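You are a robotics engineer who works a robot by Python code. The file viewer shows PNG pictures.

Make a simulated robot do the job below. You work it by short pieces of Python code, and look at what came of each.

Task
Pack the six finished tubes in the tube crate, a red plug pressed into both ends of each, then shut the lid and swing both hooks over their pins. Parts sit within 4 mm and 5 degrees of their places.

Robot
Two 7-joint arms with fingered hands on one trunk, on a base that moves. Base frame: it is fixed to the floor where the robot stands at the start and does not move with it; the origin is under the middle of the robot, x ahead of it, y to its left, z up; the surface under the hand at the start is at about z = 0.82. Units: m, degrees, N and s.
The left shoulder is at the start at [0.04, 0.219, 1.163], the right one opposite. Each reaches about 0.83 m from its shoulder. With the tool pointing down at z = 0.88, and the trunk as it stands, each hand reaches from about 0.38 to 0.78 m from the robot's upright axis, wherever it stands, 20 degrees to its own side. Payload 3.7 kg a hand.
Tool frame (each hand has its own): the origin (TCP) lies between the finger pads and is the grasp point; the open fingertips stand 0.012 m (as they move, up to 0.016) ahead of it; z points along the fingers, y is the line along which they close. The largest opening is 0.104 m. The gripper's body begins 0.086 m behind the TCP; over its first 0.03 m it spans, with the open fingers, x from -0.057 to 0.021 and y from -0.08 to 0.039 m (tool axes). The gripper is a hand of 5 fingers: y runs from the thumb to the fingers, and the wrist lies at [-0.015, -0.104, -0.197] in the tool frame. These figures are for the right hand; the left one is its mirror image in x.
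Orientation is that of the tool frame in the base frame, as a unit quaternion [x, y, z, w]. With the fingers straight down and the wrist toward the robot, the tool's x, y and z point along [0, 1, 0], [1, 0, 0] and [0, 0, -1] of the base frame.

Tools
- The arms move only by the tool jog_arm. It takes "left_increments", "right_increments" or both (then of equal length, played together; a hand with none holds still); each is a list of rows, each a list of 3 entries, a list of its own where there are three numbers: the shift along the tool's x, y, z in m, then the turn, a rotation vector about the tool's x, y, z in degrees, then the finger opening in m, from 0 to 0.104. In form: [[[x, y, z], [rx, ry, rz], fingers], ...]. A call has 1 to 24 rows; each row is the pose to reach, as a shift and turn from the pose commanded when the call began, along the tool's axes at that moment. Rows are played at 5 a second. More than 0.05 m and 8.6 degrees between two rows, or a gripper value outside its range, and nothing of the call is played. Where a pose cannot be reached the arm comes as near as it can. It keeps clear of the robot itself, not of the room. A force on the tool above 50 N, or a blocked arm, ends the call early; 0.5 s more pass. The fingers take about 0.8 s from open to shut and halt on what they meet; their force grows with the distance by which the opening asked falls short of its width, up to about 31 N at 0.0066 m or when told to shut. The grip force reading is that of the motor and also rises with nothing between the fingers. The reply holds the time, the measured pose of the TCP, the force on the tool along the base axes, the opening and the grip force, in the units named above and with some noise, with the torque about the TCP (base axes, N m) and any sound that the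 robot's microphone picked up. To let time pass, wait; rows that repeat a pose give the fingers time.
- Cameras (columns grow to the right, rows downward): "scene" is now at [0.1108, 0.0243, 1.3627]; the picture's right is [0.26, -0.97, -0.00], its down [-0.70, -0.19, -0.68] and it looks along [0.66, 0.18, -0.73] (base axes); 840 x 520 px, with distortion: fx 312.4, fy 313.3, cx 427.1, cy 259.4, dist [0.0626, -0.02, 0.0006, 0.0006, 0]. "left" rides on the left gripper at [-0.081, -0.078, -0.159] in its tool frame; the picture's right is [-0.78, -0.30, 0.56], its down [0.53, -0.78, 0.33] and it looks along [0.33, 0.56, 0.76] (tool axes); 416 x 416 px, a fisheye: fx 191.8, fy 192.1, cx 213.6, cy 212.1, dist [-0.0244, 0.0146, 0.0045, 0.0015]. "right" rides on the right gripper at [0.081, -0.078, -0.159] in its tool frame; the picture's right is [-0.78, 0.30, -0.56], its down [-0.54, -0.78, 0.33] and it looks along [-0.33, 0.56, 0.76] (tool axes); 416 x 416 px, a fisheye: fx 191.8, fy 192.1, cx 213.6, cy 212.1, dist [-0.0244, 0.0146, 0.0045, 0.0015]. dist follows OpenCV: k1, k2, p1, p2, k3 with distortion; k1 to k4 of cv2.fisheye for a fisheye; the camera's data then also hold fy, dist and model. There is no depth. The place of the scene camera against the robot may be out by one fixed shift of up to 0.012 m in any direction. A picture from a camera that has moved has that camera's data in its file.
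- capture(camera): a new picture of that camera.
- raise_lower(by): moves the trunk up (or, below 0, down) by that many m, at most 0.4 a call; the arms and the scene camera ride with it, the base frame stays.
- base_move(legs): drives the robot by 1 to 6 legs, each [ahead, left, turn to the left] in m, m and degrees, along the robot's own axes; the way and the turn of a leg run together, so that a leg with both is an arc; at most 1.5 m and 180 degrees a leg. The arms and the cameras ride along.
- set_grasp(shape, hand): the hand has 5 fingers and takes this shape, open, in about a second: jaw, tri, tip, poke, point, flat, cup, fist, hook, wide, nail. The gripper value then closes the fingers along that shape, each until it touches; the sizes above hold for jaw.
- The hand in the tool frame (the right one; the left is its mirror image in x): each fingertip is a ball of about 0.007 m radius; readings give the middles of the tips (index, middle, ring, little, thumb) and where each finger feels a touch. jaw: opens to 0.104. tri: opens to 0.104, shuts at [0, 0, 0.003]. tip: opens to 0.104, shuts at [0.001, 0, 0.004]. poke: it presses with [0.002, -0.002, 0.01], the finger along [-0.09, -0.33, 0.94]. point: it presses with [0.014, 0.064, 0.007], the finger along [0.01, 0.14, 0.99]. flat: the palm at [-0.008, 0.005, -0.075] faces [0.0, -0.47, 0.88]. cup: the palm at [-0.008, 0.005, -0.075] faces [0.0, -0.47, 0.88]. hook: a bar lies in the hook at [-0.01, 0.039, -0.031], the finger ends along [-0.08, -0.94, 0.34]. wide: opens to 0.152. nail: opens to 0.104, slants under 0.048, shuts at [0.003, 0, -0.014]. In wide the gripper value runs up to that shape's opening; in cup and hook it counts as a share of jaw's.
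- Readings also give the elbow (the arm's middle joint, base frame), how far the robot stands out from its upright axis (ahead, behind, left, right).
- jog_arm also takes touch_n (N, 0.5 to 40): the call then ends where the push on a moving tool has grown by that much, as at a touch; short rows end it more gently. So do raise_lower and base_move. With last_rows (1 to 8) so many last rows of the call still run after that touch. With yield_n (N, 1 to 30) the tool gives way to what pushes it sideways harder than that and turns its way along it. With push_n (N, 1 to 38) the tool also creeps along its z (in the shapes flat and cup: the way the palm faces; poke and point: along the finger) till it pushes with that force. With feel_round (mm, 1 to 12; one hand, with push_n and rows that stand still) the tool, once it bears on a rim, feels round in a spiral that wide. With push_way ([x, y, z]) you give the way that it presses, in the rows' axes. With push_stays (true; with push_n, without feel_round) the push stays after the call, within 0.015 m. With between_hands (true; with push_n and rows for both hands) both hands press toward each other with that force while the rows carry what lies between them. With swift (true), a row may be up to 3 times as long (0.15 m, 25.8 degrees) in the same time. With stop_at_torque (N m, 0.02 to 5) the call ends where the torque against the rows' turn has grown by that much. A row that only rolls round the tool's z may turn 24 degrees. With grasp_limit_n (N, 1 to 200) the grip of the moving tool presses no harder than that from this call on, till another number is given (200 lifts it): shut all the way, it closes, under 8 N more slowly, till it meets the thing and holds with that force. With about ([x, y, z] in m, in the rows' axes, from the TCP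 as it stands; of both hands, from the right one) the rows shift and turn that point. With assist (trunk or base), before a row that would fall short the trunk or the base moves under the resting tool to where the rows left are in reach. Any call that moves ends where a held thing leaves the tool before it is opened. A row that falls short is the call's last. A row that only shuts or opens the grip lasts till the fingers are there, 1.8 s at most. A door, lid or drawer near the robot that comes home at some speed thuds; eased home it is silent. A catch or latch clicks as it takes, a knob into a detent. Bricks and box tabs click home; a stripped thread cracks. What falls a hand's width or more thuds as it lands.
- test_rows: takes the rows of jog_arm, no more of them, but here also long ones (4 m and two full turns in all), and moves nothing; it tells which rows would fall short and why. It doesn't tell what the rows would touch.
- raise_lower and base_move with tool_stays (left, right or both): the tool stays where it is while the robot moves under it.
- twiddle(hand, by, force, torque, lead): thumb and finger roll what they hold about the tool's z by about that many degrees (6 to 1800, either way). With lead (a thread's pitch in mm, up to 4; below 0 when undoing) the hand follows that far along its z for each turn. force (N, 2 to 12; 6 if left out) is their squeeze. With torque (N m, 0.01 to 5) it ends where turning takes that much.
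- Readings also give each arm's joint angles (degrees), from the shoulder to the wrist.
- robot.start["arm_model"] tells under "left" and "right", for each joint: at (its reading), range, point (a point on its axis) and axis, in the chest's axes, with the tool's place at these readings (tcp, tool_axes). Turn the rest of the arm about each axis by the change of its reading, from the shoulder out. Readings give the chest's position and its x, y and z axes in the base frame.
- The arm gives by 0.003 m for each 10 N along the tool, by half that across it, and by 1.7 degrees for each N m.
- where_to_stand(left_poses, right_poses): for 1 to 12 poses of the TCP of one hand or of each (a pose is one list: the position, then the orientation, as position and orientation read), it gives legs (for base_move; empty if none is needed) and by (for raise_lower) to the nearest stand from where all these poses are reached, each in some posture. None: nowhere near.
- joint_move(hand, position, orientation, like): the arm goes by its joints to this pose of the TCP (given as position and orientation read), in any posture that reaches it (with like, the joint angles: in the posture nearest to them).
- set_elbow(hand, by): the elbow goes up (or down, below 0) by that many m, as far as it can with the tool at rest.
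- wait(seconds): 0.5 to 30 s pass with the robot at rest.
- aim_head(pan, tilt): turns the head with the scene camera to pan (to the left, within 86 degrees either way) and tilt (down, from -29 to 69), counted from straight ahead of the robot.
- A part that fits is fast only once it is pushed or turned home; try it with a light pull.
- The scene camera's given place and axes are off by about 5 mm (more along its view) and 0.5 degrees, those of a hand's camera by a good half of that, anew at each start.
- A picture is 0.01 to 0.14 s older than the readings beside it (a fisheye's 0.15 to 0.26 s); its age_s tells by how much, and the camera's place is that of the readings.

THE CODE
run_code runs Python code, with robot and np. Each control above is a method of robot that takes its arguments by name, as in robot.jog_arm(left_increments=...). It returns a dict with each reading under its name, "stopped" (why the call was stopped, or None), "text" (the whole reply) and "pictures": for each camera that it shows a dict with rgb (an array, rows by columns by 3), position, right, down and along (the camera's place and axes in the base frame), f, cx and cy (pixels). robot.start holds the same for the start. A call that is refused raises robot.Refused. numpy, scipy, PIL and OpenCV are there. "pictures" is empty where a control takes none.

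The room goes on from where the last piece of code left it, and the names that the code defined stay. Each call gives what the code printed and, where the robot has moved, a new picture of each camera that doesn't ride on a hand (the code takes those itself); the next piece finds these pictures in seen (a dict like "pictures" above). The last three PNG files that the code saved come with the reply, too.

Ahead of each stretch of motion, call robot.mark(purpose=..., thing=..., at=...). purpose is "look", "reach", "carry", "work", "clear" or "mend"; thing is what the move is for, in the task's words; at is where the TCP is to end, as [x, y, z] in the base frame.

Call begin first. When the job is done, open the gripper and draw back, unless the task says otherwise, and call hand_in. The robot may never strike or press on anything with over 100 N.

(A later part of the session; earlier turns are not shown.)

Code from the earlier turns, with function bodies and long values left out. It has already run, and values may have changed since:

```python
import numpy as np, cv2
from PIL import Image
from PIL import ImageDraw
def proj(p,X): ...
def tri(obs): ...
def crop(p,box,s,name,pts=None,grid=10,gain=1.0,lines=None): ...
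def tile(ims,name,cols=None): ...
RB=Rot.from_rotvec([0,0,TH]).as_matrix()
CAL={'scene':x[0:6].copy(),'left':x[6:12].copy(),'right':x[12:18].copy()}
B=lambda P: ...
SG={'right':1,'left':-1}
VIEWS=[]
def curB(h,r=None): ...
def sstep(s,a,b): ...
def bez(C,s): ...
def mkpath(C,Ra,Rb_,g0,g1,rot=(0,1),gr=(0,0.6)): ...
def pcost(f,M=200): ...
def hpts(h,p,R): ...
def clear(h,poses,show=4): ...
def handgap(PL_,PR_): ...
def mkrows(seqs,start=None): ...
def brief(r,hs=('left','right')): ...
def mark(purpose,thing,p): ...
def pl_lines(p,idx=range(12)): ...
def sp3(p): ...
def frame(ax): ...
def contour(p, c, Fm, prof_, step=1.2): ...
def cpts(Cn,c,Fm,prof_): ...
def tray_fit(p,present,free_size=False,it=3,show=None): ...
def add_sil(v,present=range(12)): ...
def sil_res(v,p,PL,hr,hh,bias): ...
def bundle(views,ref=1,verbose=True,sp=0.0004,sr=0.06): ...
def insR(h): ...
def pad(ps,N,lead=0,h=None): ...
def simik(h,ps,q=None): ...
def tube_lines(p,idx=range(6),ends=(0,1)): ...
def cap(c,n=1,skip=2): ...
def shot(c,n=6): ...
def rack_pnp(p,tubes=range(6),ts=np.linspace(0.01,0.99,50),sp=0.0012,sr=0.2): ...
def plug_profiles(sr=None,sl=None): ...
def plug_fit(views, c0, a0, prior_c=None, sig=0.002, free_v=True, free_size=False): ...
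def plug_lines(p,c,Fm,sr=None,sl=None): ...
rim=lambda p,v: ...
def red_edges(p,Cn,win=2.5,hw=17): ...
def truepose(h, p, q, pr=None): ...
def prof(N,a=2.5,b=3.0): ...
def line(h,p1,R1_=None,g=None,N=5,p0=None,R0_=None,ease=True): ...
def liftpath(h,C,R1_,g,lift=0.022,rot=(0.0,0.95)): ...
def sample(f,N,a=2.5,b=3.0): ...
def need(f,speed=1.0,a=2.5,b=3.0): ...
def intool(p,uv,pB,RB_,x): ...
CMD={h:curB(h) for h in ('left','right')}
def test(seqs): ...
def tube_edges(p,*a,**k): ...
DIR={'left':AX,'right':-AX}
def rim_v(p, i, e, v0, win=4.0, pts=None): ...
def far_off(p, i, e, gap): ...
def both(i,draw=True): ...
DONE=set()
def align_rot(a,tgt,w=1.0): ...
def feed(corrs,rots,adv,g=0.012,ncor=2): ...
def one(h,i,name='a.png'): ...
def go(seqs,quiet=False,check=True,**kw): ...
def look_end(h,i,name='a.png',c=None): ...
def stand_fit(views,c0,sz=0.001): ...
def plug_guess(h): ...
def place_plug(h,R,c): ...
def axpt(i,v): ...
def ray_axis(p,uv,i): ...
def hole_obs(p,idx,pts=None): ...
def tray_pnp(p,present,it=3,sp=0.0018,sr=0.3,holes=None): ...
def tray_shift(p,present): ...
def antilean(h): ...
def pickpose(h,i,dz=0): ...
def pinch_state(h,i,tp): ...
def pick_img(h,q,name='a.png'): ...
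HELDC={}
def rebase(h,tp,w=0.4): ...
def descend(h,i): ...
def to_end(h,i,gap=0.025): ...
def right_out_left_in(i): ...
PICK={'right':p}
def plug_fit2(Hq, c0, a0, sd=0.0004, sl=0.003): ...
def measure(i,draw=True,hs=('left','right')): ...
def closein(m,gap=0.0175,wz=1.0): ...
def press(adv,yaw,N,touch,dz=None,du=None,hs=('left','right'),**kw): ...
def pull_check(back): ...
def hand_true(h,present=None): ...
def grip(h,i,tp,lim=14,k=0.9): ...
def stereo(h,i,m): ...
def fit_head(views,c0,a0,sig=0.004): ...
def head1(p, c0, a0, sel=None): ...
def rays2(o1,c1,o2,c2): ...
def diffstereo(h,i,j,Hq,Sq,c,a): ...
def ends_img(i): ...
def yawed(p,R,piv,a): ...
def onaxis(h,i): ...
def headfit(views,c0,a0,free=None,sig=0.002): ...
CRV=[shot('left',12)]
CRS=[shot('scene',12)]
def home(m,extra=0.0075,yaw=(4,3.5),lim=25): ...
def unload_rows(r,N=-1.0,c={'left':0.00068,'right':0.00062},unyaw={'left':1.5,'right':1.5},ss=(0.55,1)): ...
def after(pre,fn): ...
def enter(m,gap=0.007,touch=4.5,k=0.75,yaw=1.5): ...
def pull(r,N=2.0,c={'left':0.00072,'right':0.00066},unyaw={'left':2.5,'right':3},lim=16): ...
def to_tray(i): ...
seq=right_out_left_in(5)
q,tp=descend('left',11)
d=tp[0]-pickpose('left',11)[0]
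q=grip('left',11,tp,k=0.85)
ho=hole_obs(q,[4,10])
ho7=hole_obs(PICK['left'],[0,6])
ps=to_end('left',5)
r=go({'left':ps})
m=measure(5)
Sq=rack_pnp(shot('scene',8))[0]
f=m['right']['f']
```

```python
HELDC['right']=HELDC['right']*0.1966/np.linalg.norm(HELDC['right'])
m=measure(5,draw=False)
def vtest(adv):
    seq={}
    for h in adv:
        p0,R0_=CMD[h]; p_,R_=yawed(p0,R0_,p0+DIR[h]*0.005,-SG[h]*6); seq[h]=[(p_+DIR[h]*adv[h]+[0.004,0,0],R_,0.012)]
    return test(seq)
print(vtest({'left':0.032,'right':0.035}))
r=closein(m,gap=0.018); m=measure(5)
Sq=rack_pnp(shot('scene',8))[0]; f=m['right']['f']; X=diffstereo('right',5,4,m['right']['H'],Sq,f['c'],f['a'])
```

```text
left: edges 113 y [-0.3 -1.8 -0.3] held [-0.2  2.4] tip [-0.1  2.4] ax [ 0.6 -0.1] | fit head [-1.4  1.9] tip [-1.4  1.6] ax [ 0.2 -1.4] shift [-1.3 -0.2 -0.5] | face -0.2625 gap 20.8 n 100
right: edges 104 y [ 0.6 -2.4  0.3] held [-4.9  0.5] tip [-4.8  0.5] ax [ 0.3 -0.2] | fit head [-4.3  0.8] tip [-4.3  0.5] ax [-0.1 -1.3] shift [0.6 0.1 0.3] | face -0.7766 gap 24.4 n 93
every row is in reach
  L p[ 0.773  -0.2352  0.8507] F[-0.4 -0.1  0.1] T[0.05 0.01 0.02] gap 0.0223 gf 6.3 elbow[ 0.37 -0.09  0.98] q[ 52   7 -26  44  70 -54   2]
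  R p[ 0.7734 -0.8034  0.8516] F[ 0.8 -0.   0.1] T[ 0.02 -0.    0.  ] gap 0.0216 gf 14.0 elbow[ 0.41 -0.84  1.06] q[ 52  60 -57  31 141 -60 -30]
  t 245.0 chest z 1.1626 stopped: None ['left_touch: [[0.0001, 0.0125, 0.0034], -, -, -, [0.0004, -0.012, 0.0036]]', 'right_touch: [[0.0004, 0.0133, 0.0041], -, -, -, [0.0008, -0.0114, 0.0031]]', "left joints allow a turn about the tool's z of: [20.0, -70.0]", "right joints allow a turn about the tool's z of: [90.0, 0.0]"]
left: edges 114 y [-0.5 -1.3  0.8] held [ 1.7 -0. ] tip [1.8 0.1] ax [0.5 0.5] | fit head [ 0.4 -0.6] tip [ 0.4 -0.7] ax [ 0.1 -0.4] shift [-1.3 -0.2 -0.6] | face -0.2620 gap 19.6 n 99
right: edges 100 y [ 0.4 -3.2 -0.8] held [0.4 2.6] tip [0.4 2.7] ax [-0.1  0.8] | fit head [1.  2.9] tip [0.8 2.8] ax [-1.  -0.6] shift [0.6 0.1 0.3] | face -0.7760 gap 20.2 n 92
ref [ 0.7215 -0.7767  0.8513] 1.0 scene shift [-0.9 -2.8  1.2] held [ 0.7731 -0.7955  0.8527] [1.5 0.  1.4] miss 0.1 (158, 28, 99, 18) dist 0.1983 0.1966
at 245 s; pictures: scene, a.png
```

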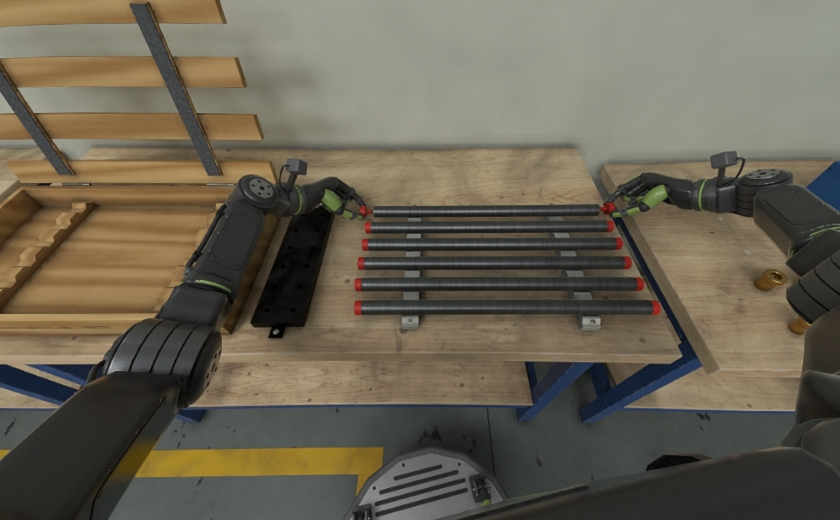

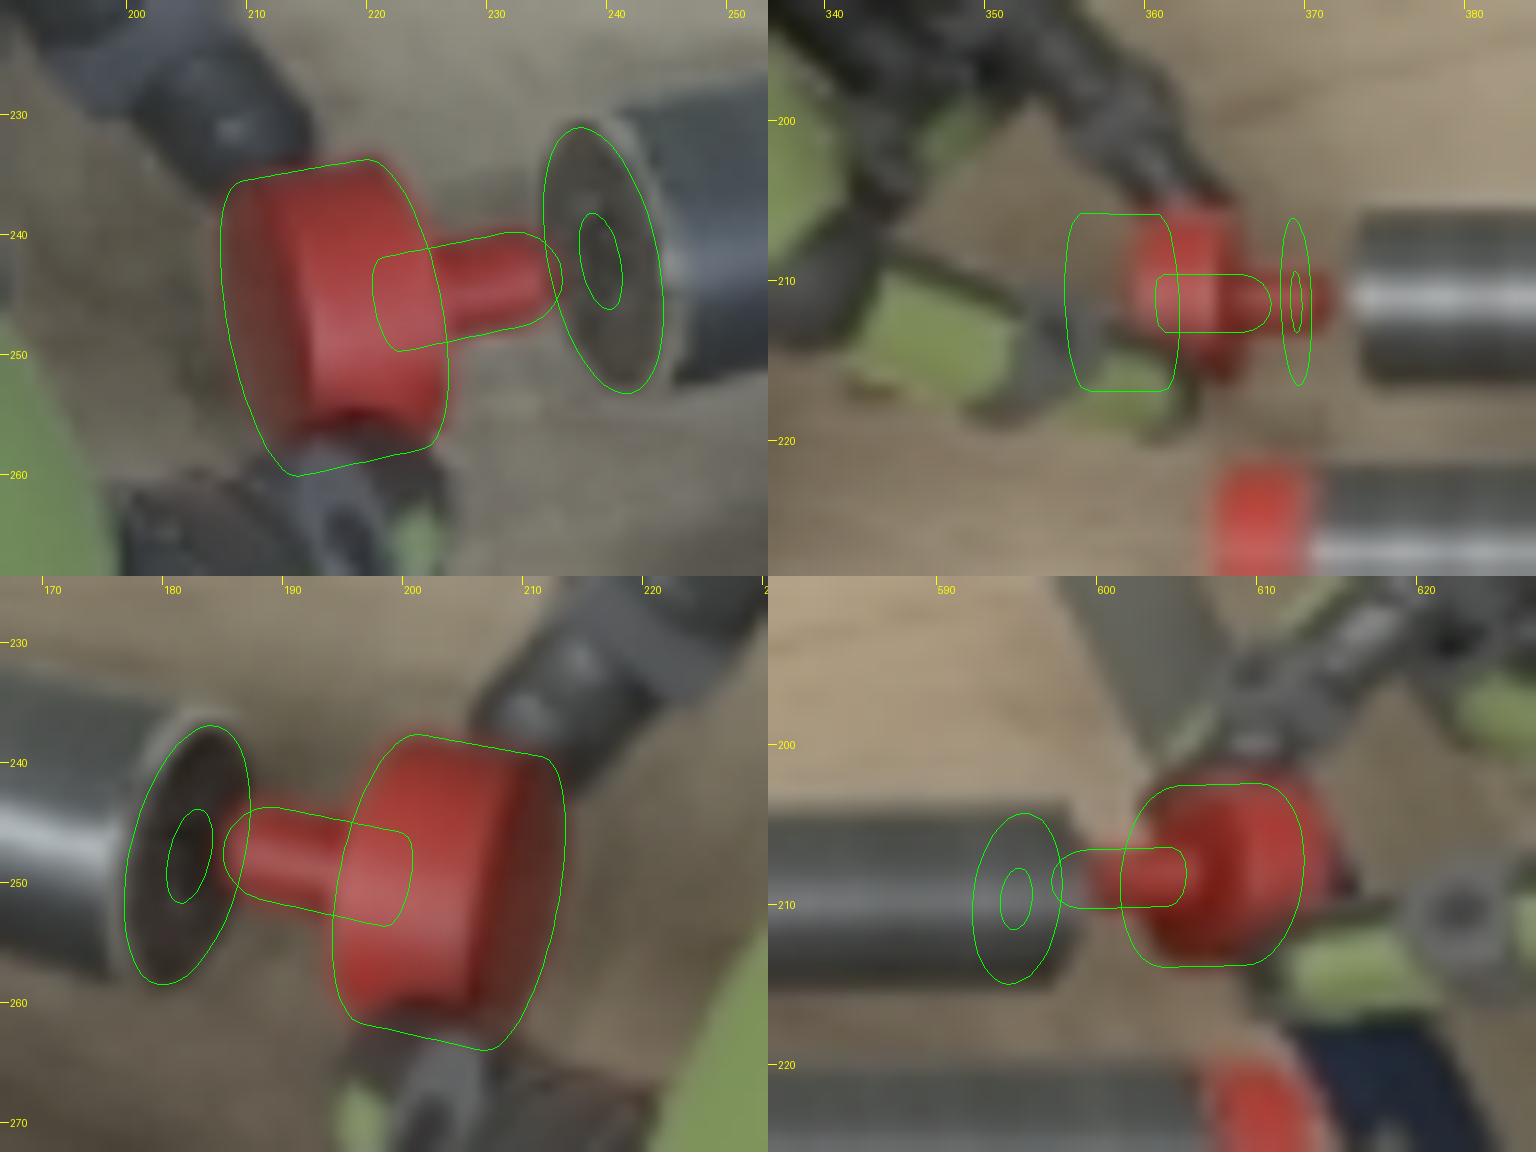

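```python
m['left']['tip']=np.array([0.4,-0.2]); m['right']['tip']=np.array([1.1,2.3])
r=enter(m); m=measure(5)
```

```text
L p[ 0.7717 -0.2459  0.8495] F[-1.4  1.2 -0.1] T[ 0.01  0.02 -0.07] gap 0.0221 gf 10.6 elbow[ 0.37 -0.09  0.98] q[ 51   7 -27  47  67 -53   6]
  R p[ 0.7729 -0.7938  0.8504] F[-0.8 -1.3 -0.6] T[-0.05 -0.   -0.02] gap 0.0222 gf 14.2 elbow[ 0.4  -0.85  1.07] q[ 48  63 -56  39 141 -55 -27]
  t 246.8 chest z 1.1626 stopped: stopped in row 6 (left hand): the force on the tool changed by as much as was asked; the commanded pose now lies on the row's line, as far along as the tool got ['left_touch: [[-0.0011, 0.0122, 0.0027], -, -, -, [-0.0004, -0.0127, 0.0029]]', 'right_touch: [[0.002, 0.0119, 0.0032], -, -, -, [0.0004, -0.0134, 0.0019]]', "left joints allow a turn about the tool's z of: [20.0, -70.0]", "right joints allow a turn about the tool's z of: [90.0, -10.0]", "stopped in row 6 (left hand): the force on the tool changed by as much as was asked; the commanded pose now lies on the row's line, as far along as the tool got"]
left: edges 112 y [ 0.1 -1.  -1.1] held [ 2.4 -0. ] tip [2.7 0. ] ax [1.8 0.3] | fit head [ 0.4 -0.8] tip [ 0.3 -0.5] ax [-0.7  1.3] shift [-1.9 -0.4 -0.7] | face -0.2632 gap 9.0 n 75
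right: edges 95 y [ 0.2 -1.8 -0.6] held [0.4 0.7] tip [0.7 0.8] ax [1.2 0.7] | fit head [0.3 0.7] tip [-0.  -0.2] ax [-1.5 -4.4] shift [-0.2  0.2  0. ] | face -0.7753 gap 9.7 n 83
at 247 s; pictures: scene, a.png
```

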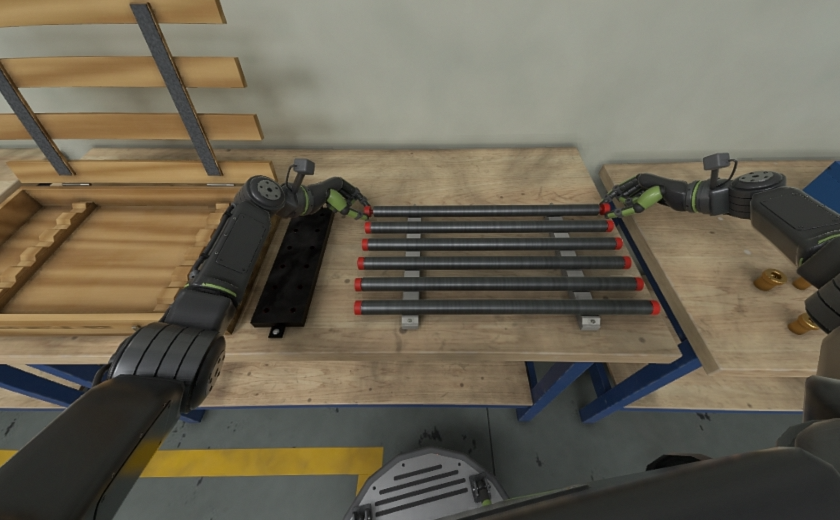

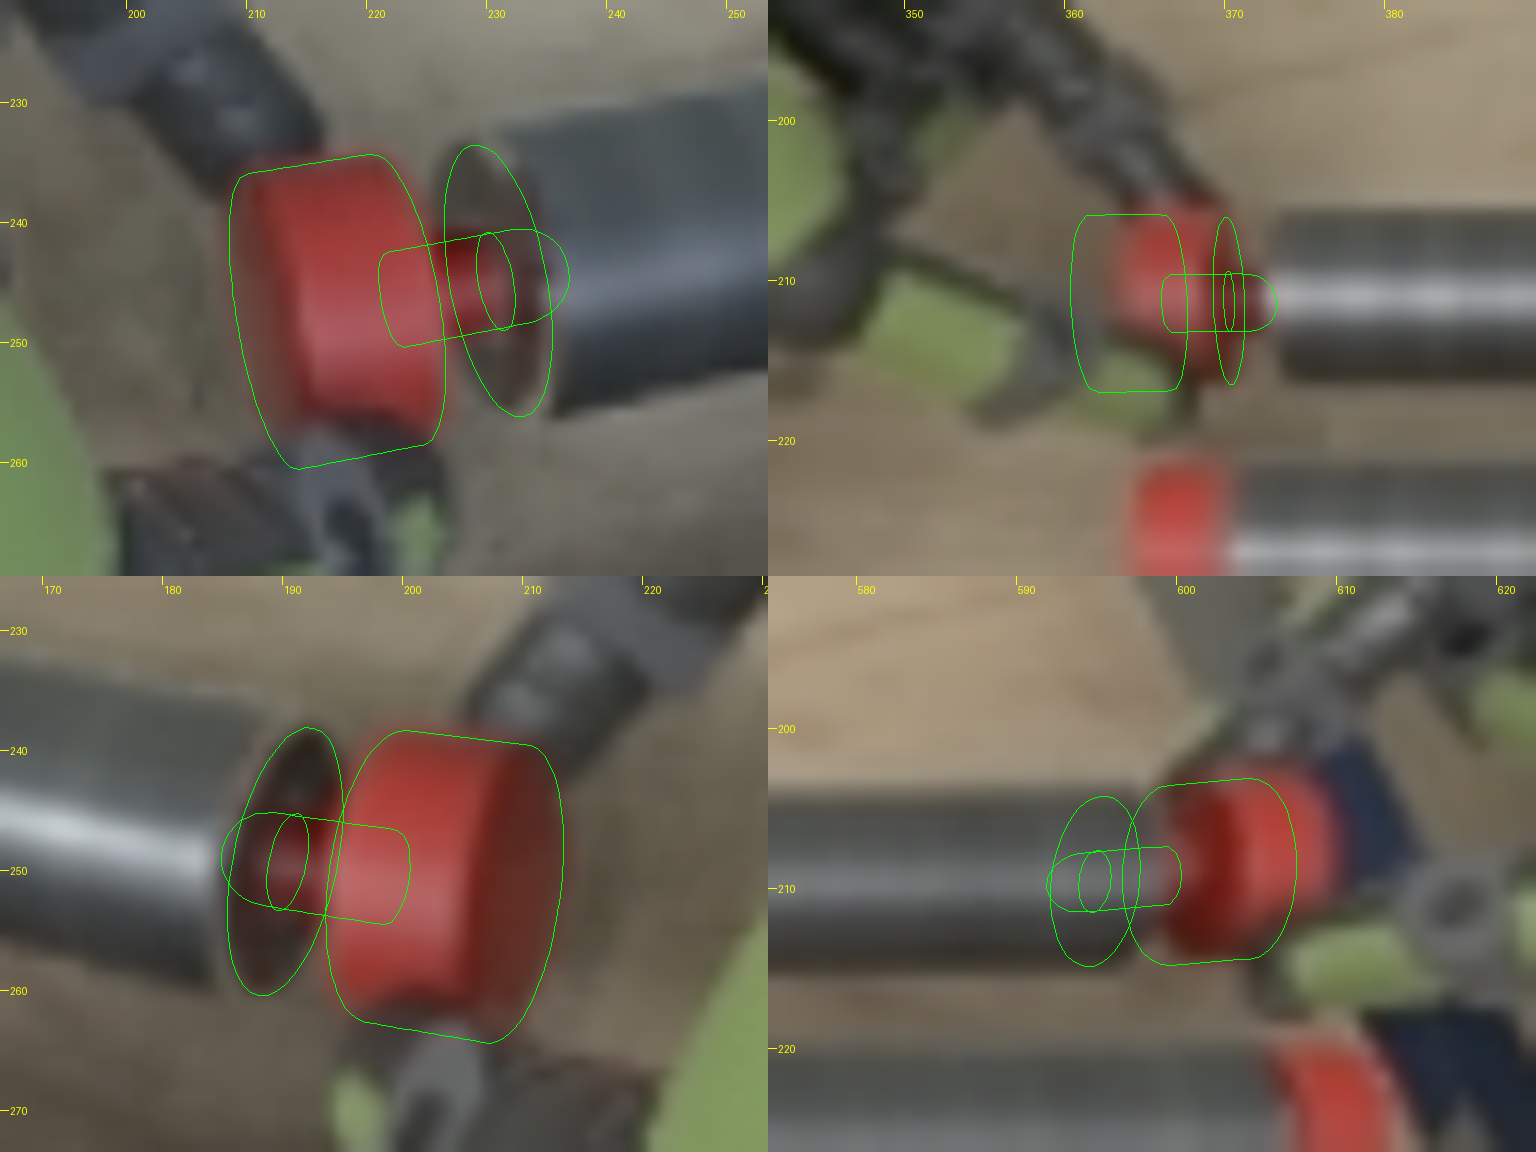

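```python
adv={h:m[h]['gap']+0.0092 for h in m}; mark('work','red plug',CMD['right'][0]+DIR['right']*adv['right'])
r=press(adv,{'left':2.5,'right':3.5},8,19,dz={'right':-0.0007},du={'left':-0.0004},grasp_limit_n=25); ends_img(5); print(r['left_fingertips'][::4],r['right_fingertips'][::4])
```

```text
L p[ 0.7726 -0.2559  0.8508] F[-3.1 13.   1.2] T[ 0.03 -0.01 -0.05] gap 0.0197 gf 25.1 elbow[ 0.36 -0.09  0.97] q[ 49   7 -28  52  63 -51  13]
  R p[ 0.7726 -0.7829  0.8489] F[ -1.3 -13.3  -0.3] T[-0.02  0.05  0.04] gap 0.0192 gf 25.1 elbow[ 0.38 -0.86  1.07] q[ 44  67 -56  51 141 -44 -20]
  t 248.8 chest z 1.1626 stopped: None ['left_touch: [[0.0004, 0.0137, 0.0031], -, -, -, [0.0013, -0.0117, 0.0035]]', 'right_touch: [[-0.0004, 0.0115, 0.0041], -, -, -, [-0.0015, -0.012, 0.0029]]', "left joints allow a turn about the tool's z of: [30.0, -70.0]", "right joints allow a turn about the tool's z of: [100.0, -20.0]", 'heard: snap, snap']
[[0.0002, 0.017, 0.0029], [0.0031, -0.0172, 0.0018]] [[0.0009, 0.016, 0.0038], [-0.0011, -0.0172, 0.0024]]
at 249 s; pictures: scene, a.png
```

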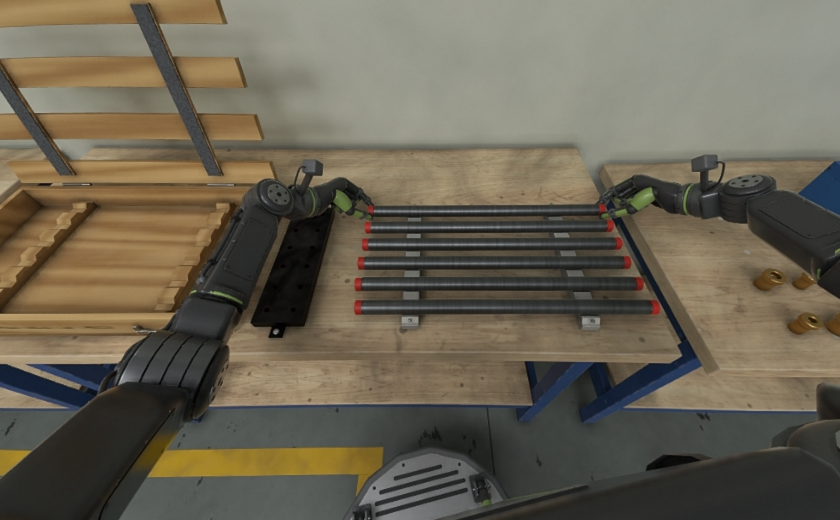

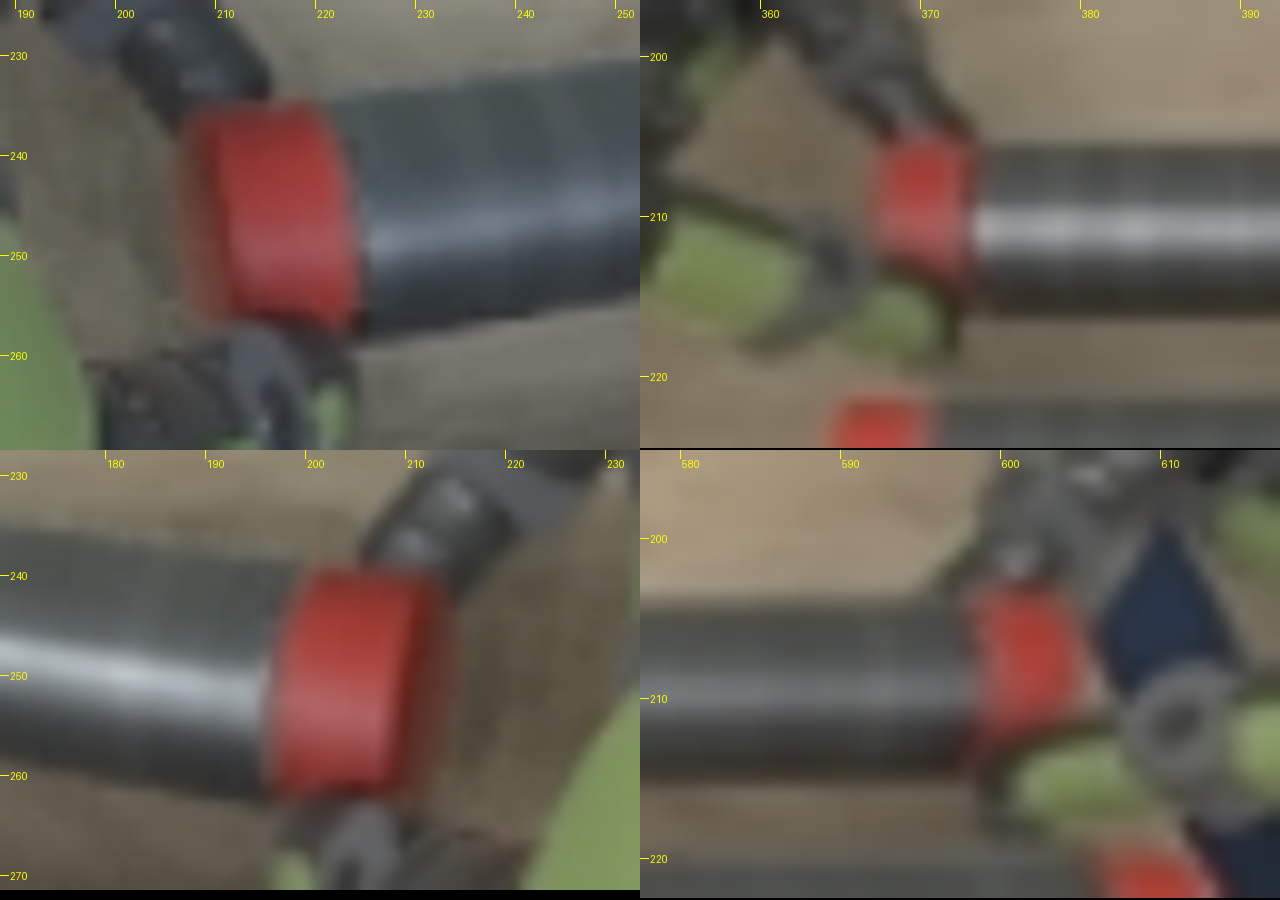

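```python
r=pull(r,N=2.3,c={'left':0.00072,'right':0.00070},unyaw={'left':2,'right':2}); ends_img(5); DONE.add(5)
```

```text
L p[ 0.7715 -0.252   0.8499] F[-1.4  1.2 -0.5] T[ 0.03 -0.04 -0.02] gap 0.0208 gf 16.0 elbow[ 0.36 -0.09  0.97] q[ 50   7 -28  49  66 -52   8]
  R p[ 0.7731 -0.7853  0.8479] F[-0.6  2.7  1.3] T[ 0.05 -0.02  0.15] gap 0.0201 gf 16.5 elbow[ 0.39 -0.85  1.07] q[ 46  64 -55  45 141 -50 -24]
  t 250.5 chest z 1.1622 stopped: None ['left_touch: [[-0.002, 0.013, 0.0034], -, -, -, [-0.0011, -0.0119, 0.0035]]', 'right_touch: [[-0.0004, 0.0115, 0.0039], -, -, -, [0.0025, -0.0117, 0.0036]]', "left joints allow a turn about the tool's z of: [20.0, -70.0]", "right joints allow a turn about the tool's z of: [90.0, -20.0]"]
at 251 s; pictures: scene, a.png
```

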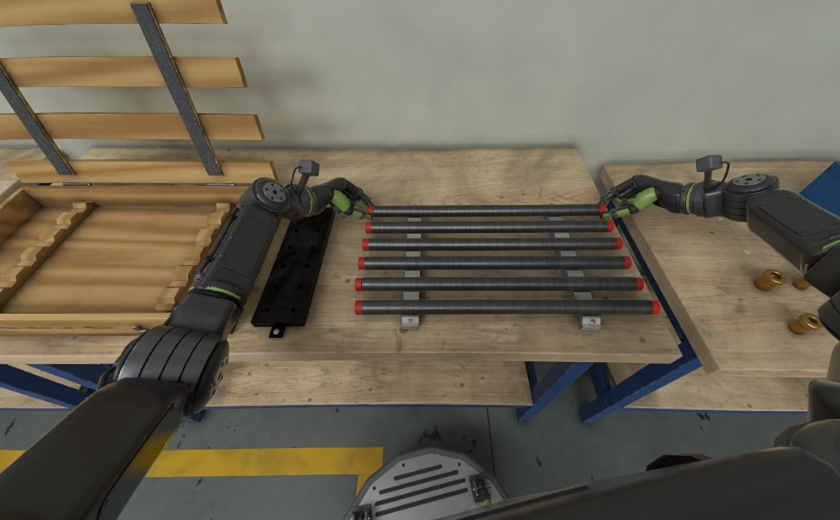

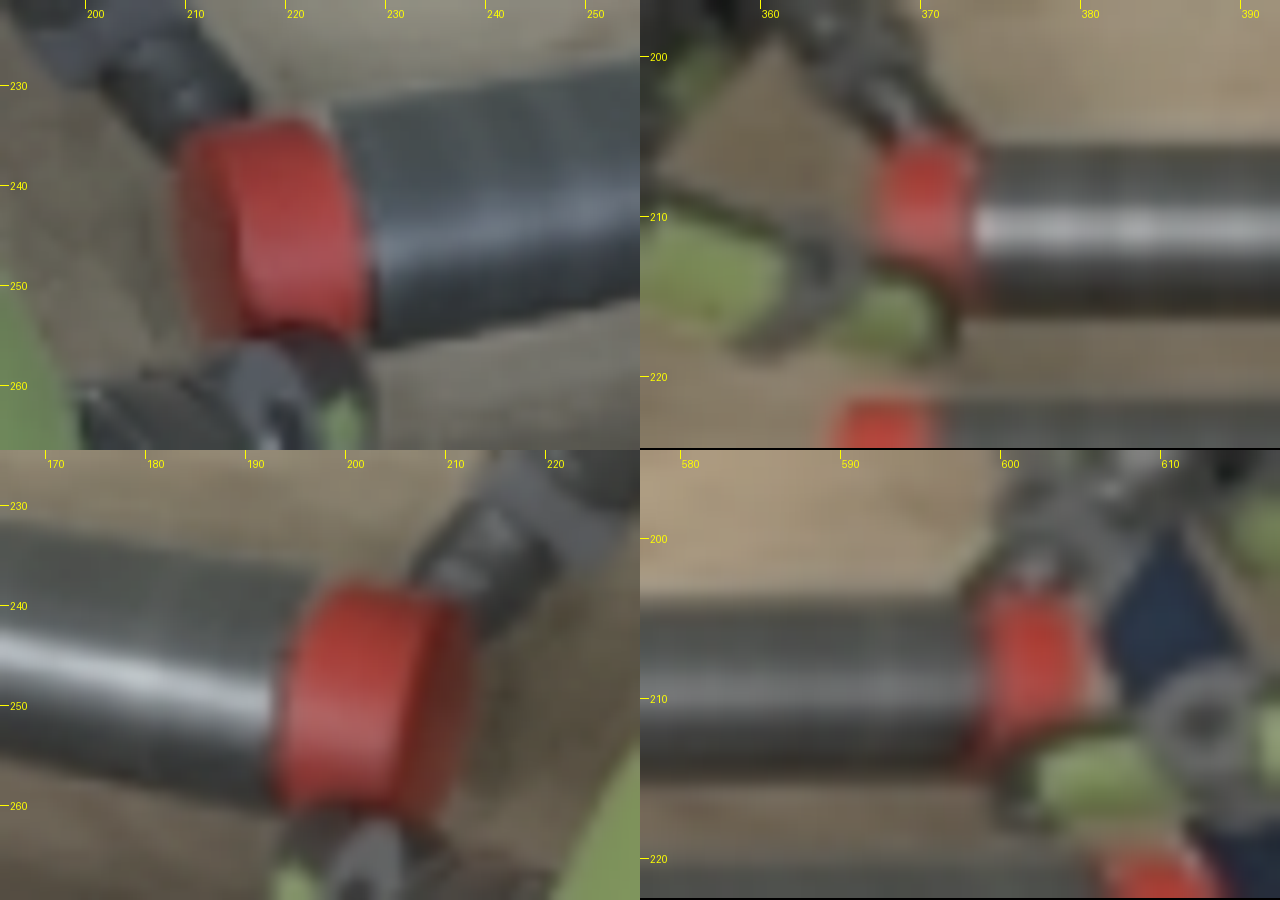

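```python
print(CAL)
for p in CRV+CRS: print(RB.T@p['position'])
ims=[crop(p,(205,150,416,416),4,None,gain=1.3,grid=20) for p in CRV[:2]]; tile(ims,'a.png',2)
crop(CRS[0],(0,150,330,360),6,'b.png',gain=1.2,grid=20)
```

```text
{'scene': array([ 0.0038,  0.0018, -0.0003,  0.0045, -0.0115,  0.0026]), 'left': array([ 0.0026,  0.0013,  0.0008, -0.0012,  0.001 , -0.0004]), 'right': array([ 0.0032, -0.0034,  0.0018,  0.0037, -0.001 , -0.0075])}
[ 0.5175 -0.0839  1.0524]
[ 0.5683 -0.0823  1.0481]
[ 0.5607 -0.0841  1.0524]
[ 0.2359 -0.3956  1.3539]
[ 0.2364 -0.3957  1.3542]
at 251 s; pictures: a.png, b.png
```

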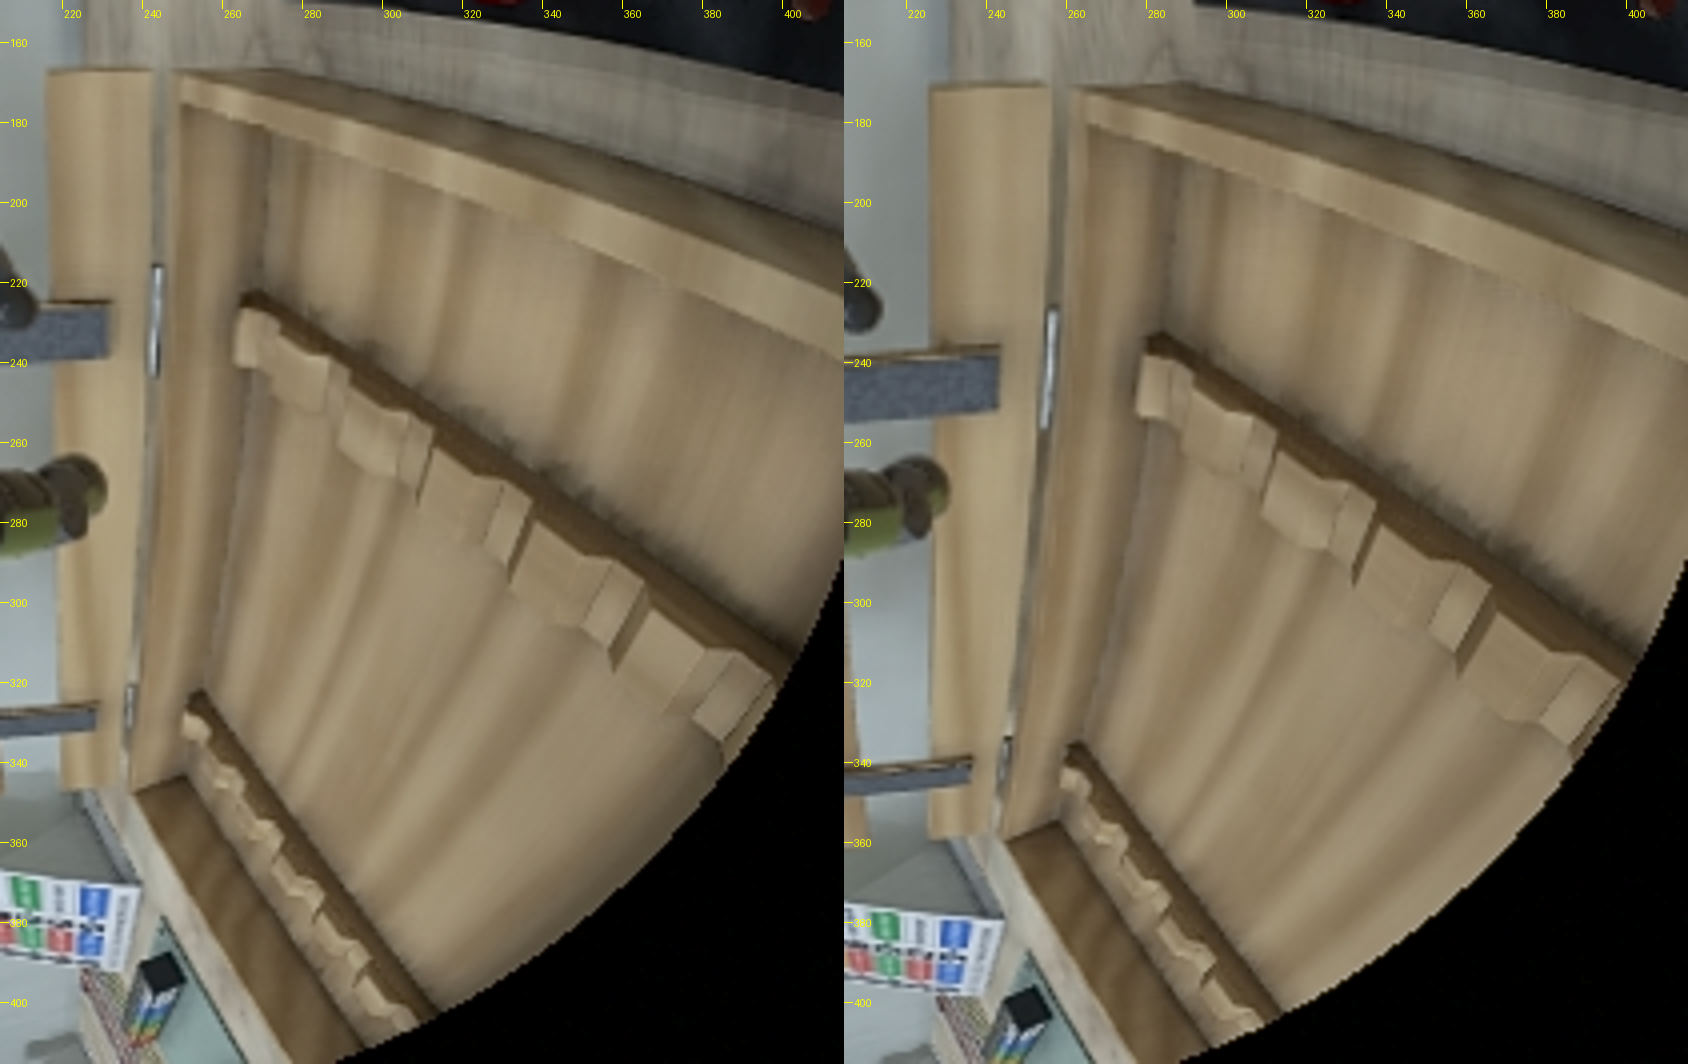

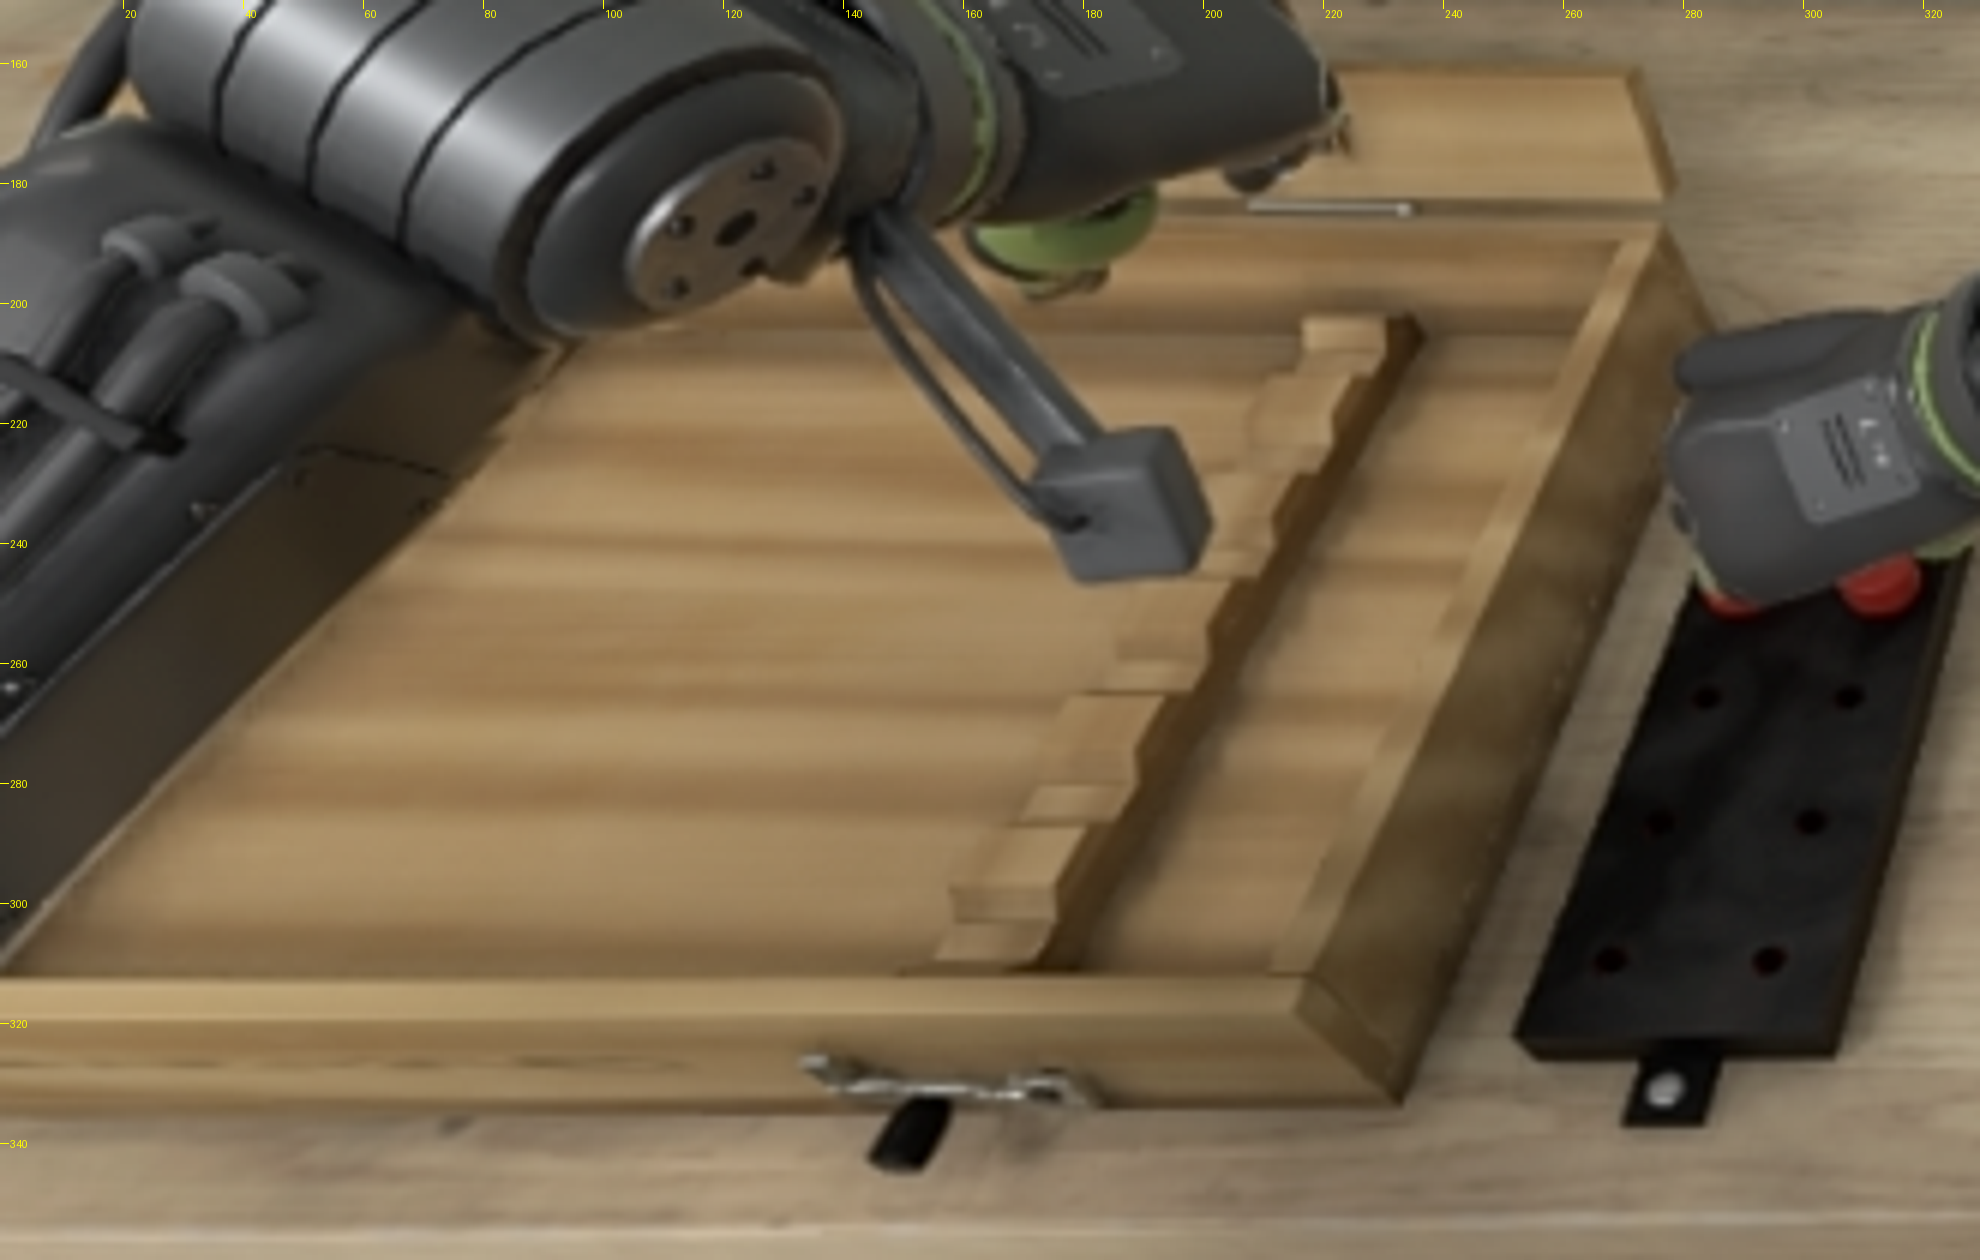

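```python
import cv2
def rect(p,o,ex,ey,w,h,s,gain=1.2,tick=10):
    # plane picture: origin o (bench), axes ex (right), ey (up); w,h in mm; s px per mm
    xs=(np.arange(int(w*s))+0.5)/s/1000; ys=(h-(np.arange(int(h*s))+0.5)/s)/1000
    P=np.array(o)+xs[None,:,None]*np.array(ex)+ys[:,None,None]*np.array(ey)
    uv=proj(p,B(P.reshape(-1,3))).reshape(len(ys),len(xs),2).astype(np.float32)
    a=np.clip(255*(p['rgb']/255.)**(1/gain),0,255).astype(np.uint8)
    im=Image.fromarray(cv2.remap(a,uv[...,0],uv[...,1],cv2.INTER_CUBIC)); dr=ImageDraw.Draw(im)
    ox=np.array(o)@np.array(ex)*1000; oy=np.array(o)@np.array(ey)*1000
    for t in range(int(np.ceil(ox/tick))*tick,int(ox+w),tick):
        X=(t-ox)*s; dr.line([X,0,X,6],fill=(255,255,0))
        if t%(2*tick)==0: dr.text((X+2,6),str(t),fill=(255,255,0))
    for t in range(int(np.ceil(oy/tick))*tick,int(oy+h),tick):
        Y=(h-(t-oy))*s; dr.line([0,Y,6,Y],fill=(255,255,0)); dr.text((8,Y-5),str(t),fill=(255,255,0))
    return im
px0=lambda x,y:(205+x/4-0.5,150+y/4-0.5); pxs=lambda x,y:(x/6-0.5,150+y/6-0.5)
print(RB.T@tri([(CRV[0],px0(250,291)),(CRV[1],px0(1160-844,333)),(CRS[0],pxs(1412,315))])[0],tri([(CRV[0],px0(250,291)),(CRV[1],px0(1160-844,333)),(CRS[0],pxs(1412,315))])[1])
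V0=0.083
ims=[rect(p,(0.48,V0,0.815),(1,0,0),(0,0,1),340,60,5.5) for p in (CRV[0],CRV[1],CRS[0],CRS[1])]; tile(ims,'a.png',1)
```

```text
[0.7871 0.0582 0.8559] [array([-0.3, -0.1]), array([-2.4, -0. ]), array([0.4, 2. ])]
at 251 s; pictures: a.png
```

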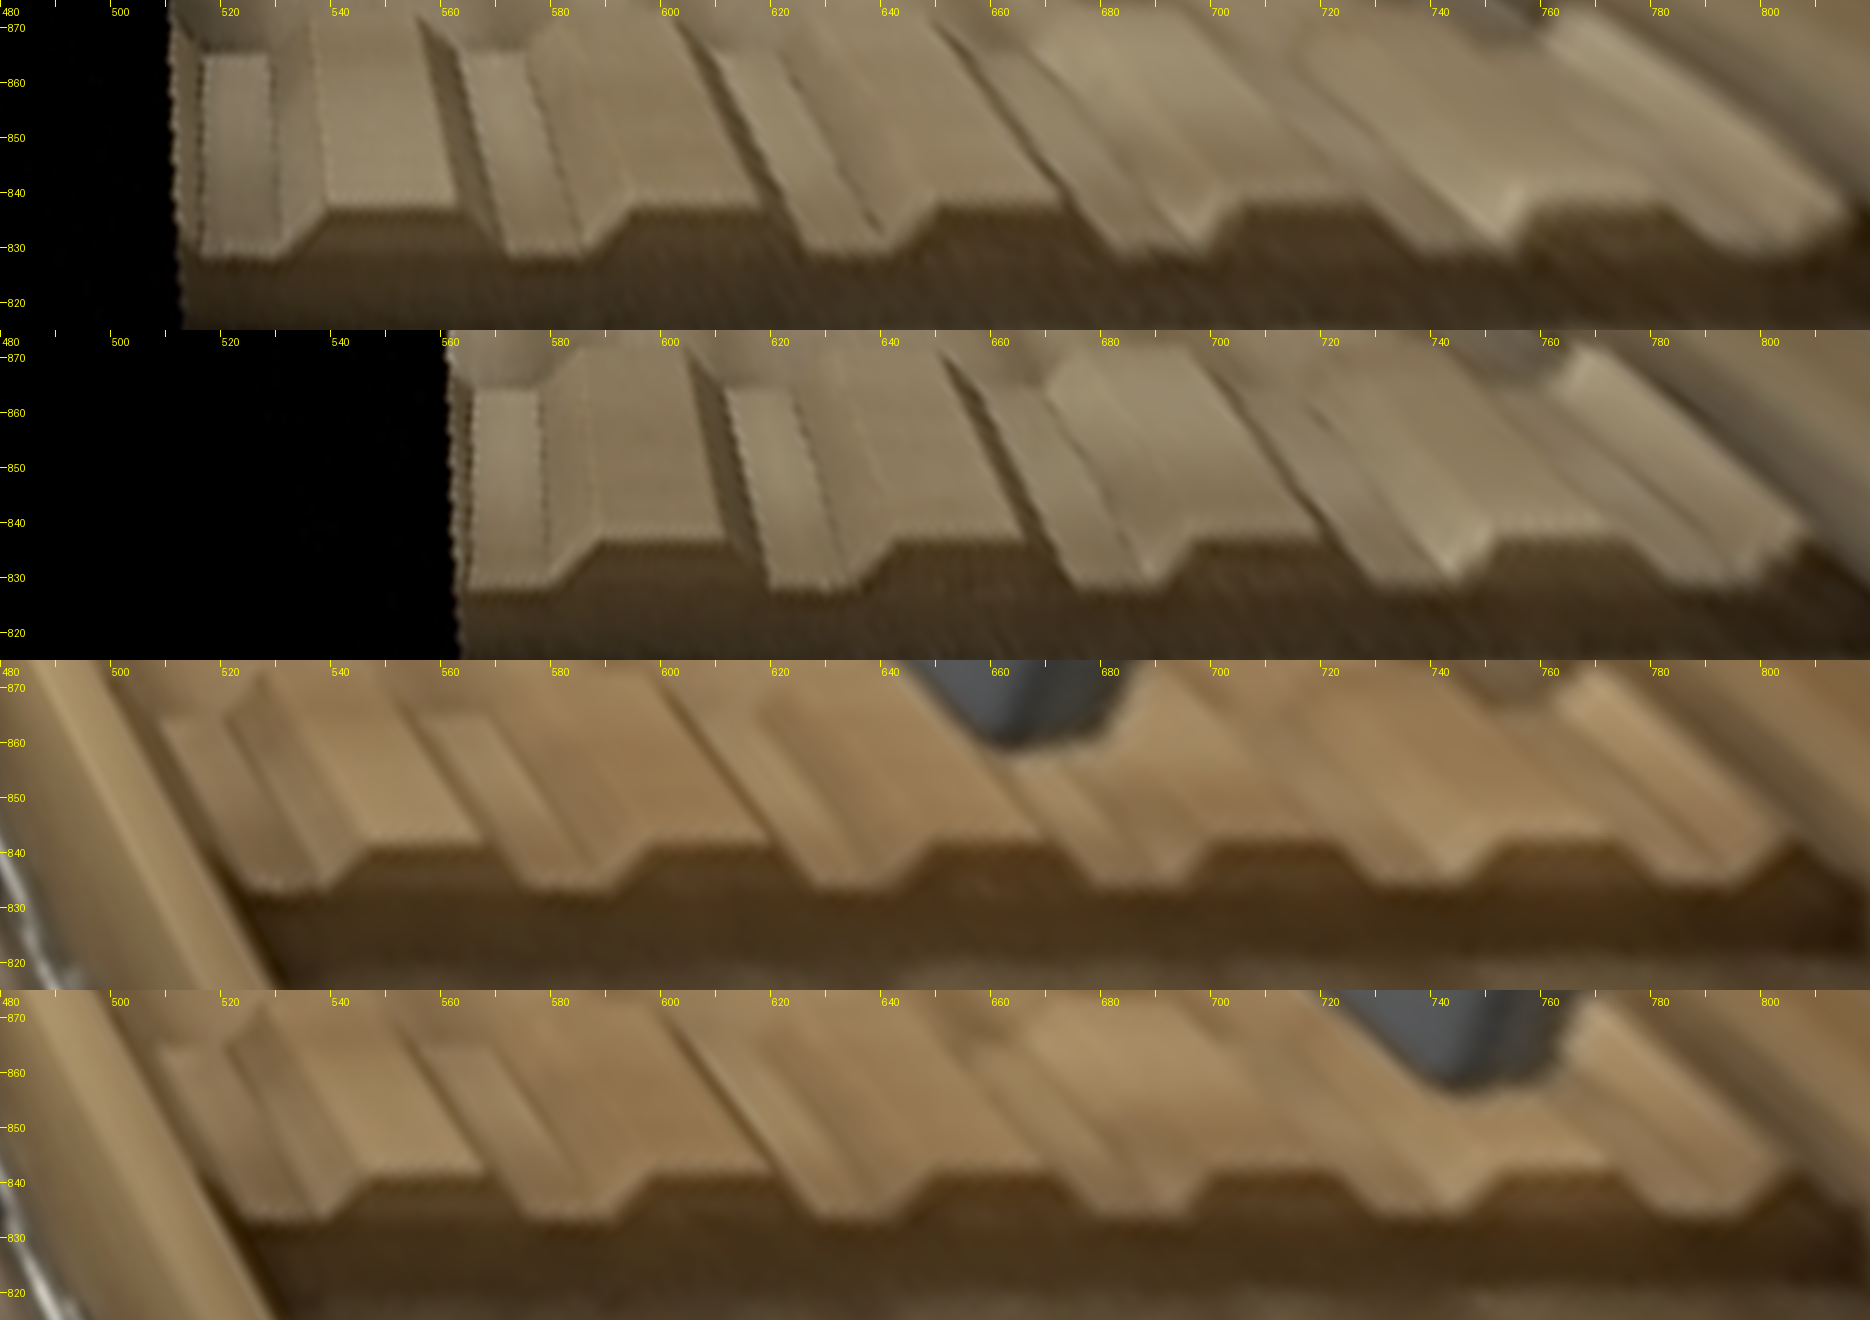

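```python
V0=0.0675
ims=[rect(p,(0.48,V0,0.825),(1,0,0),(0,0,1),340,50,5.5) for p in (CRV[0],CRV[1],CRV[2],CRS[0])]; tile(ims,'a.png',1)
S=shot('scene',8)
ims=[rect(p,(0.46,0.56,0.8845),(0,-1,0),(1,0,0),620,380,1.5,tick=20) for p in (CRV[0],CRV[1],CRS[0],S)]; tile(ims,'b.png',2)
print(len(VIEWS),[(type(v),) for v in VIEWS][:2] if isinstance(VIEWS,list) else list(VIEWS))
```

```text
13 [(<class 'dict'>,), (<class 'dict'>,)]
at 251 s; pictures: a.png, b.png
```

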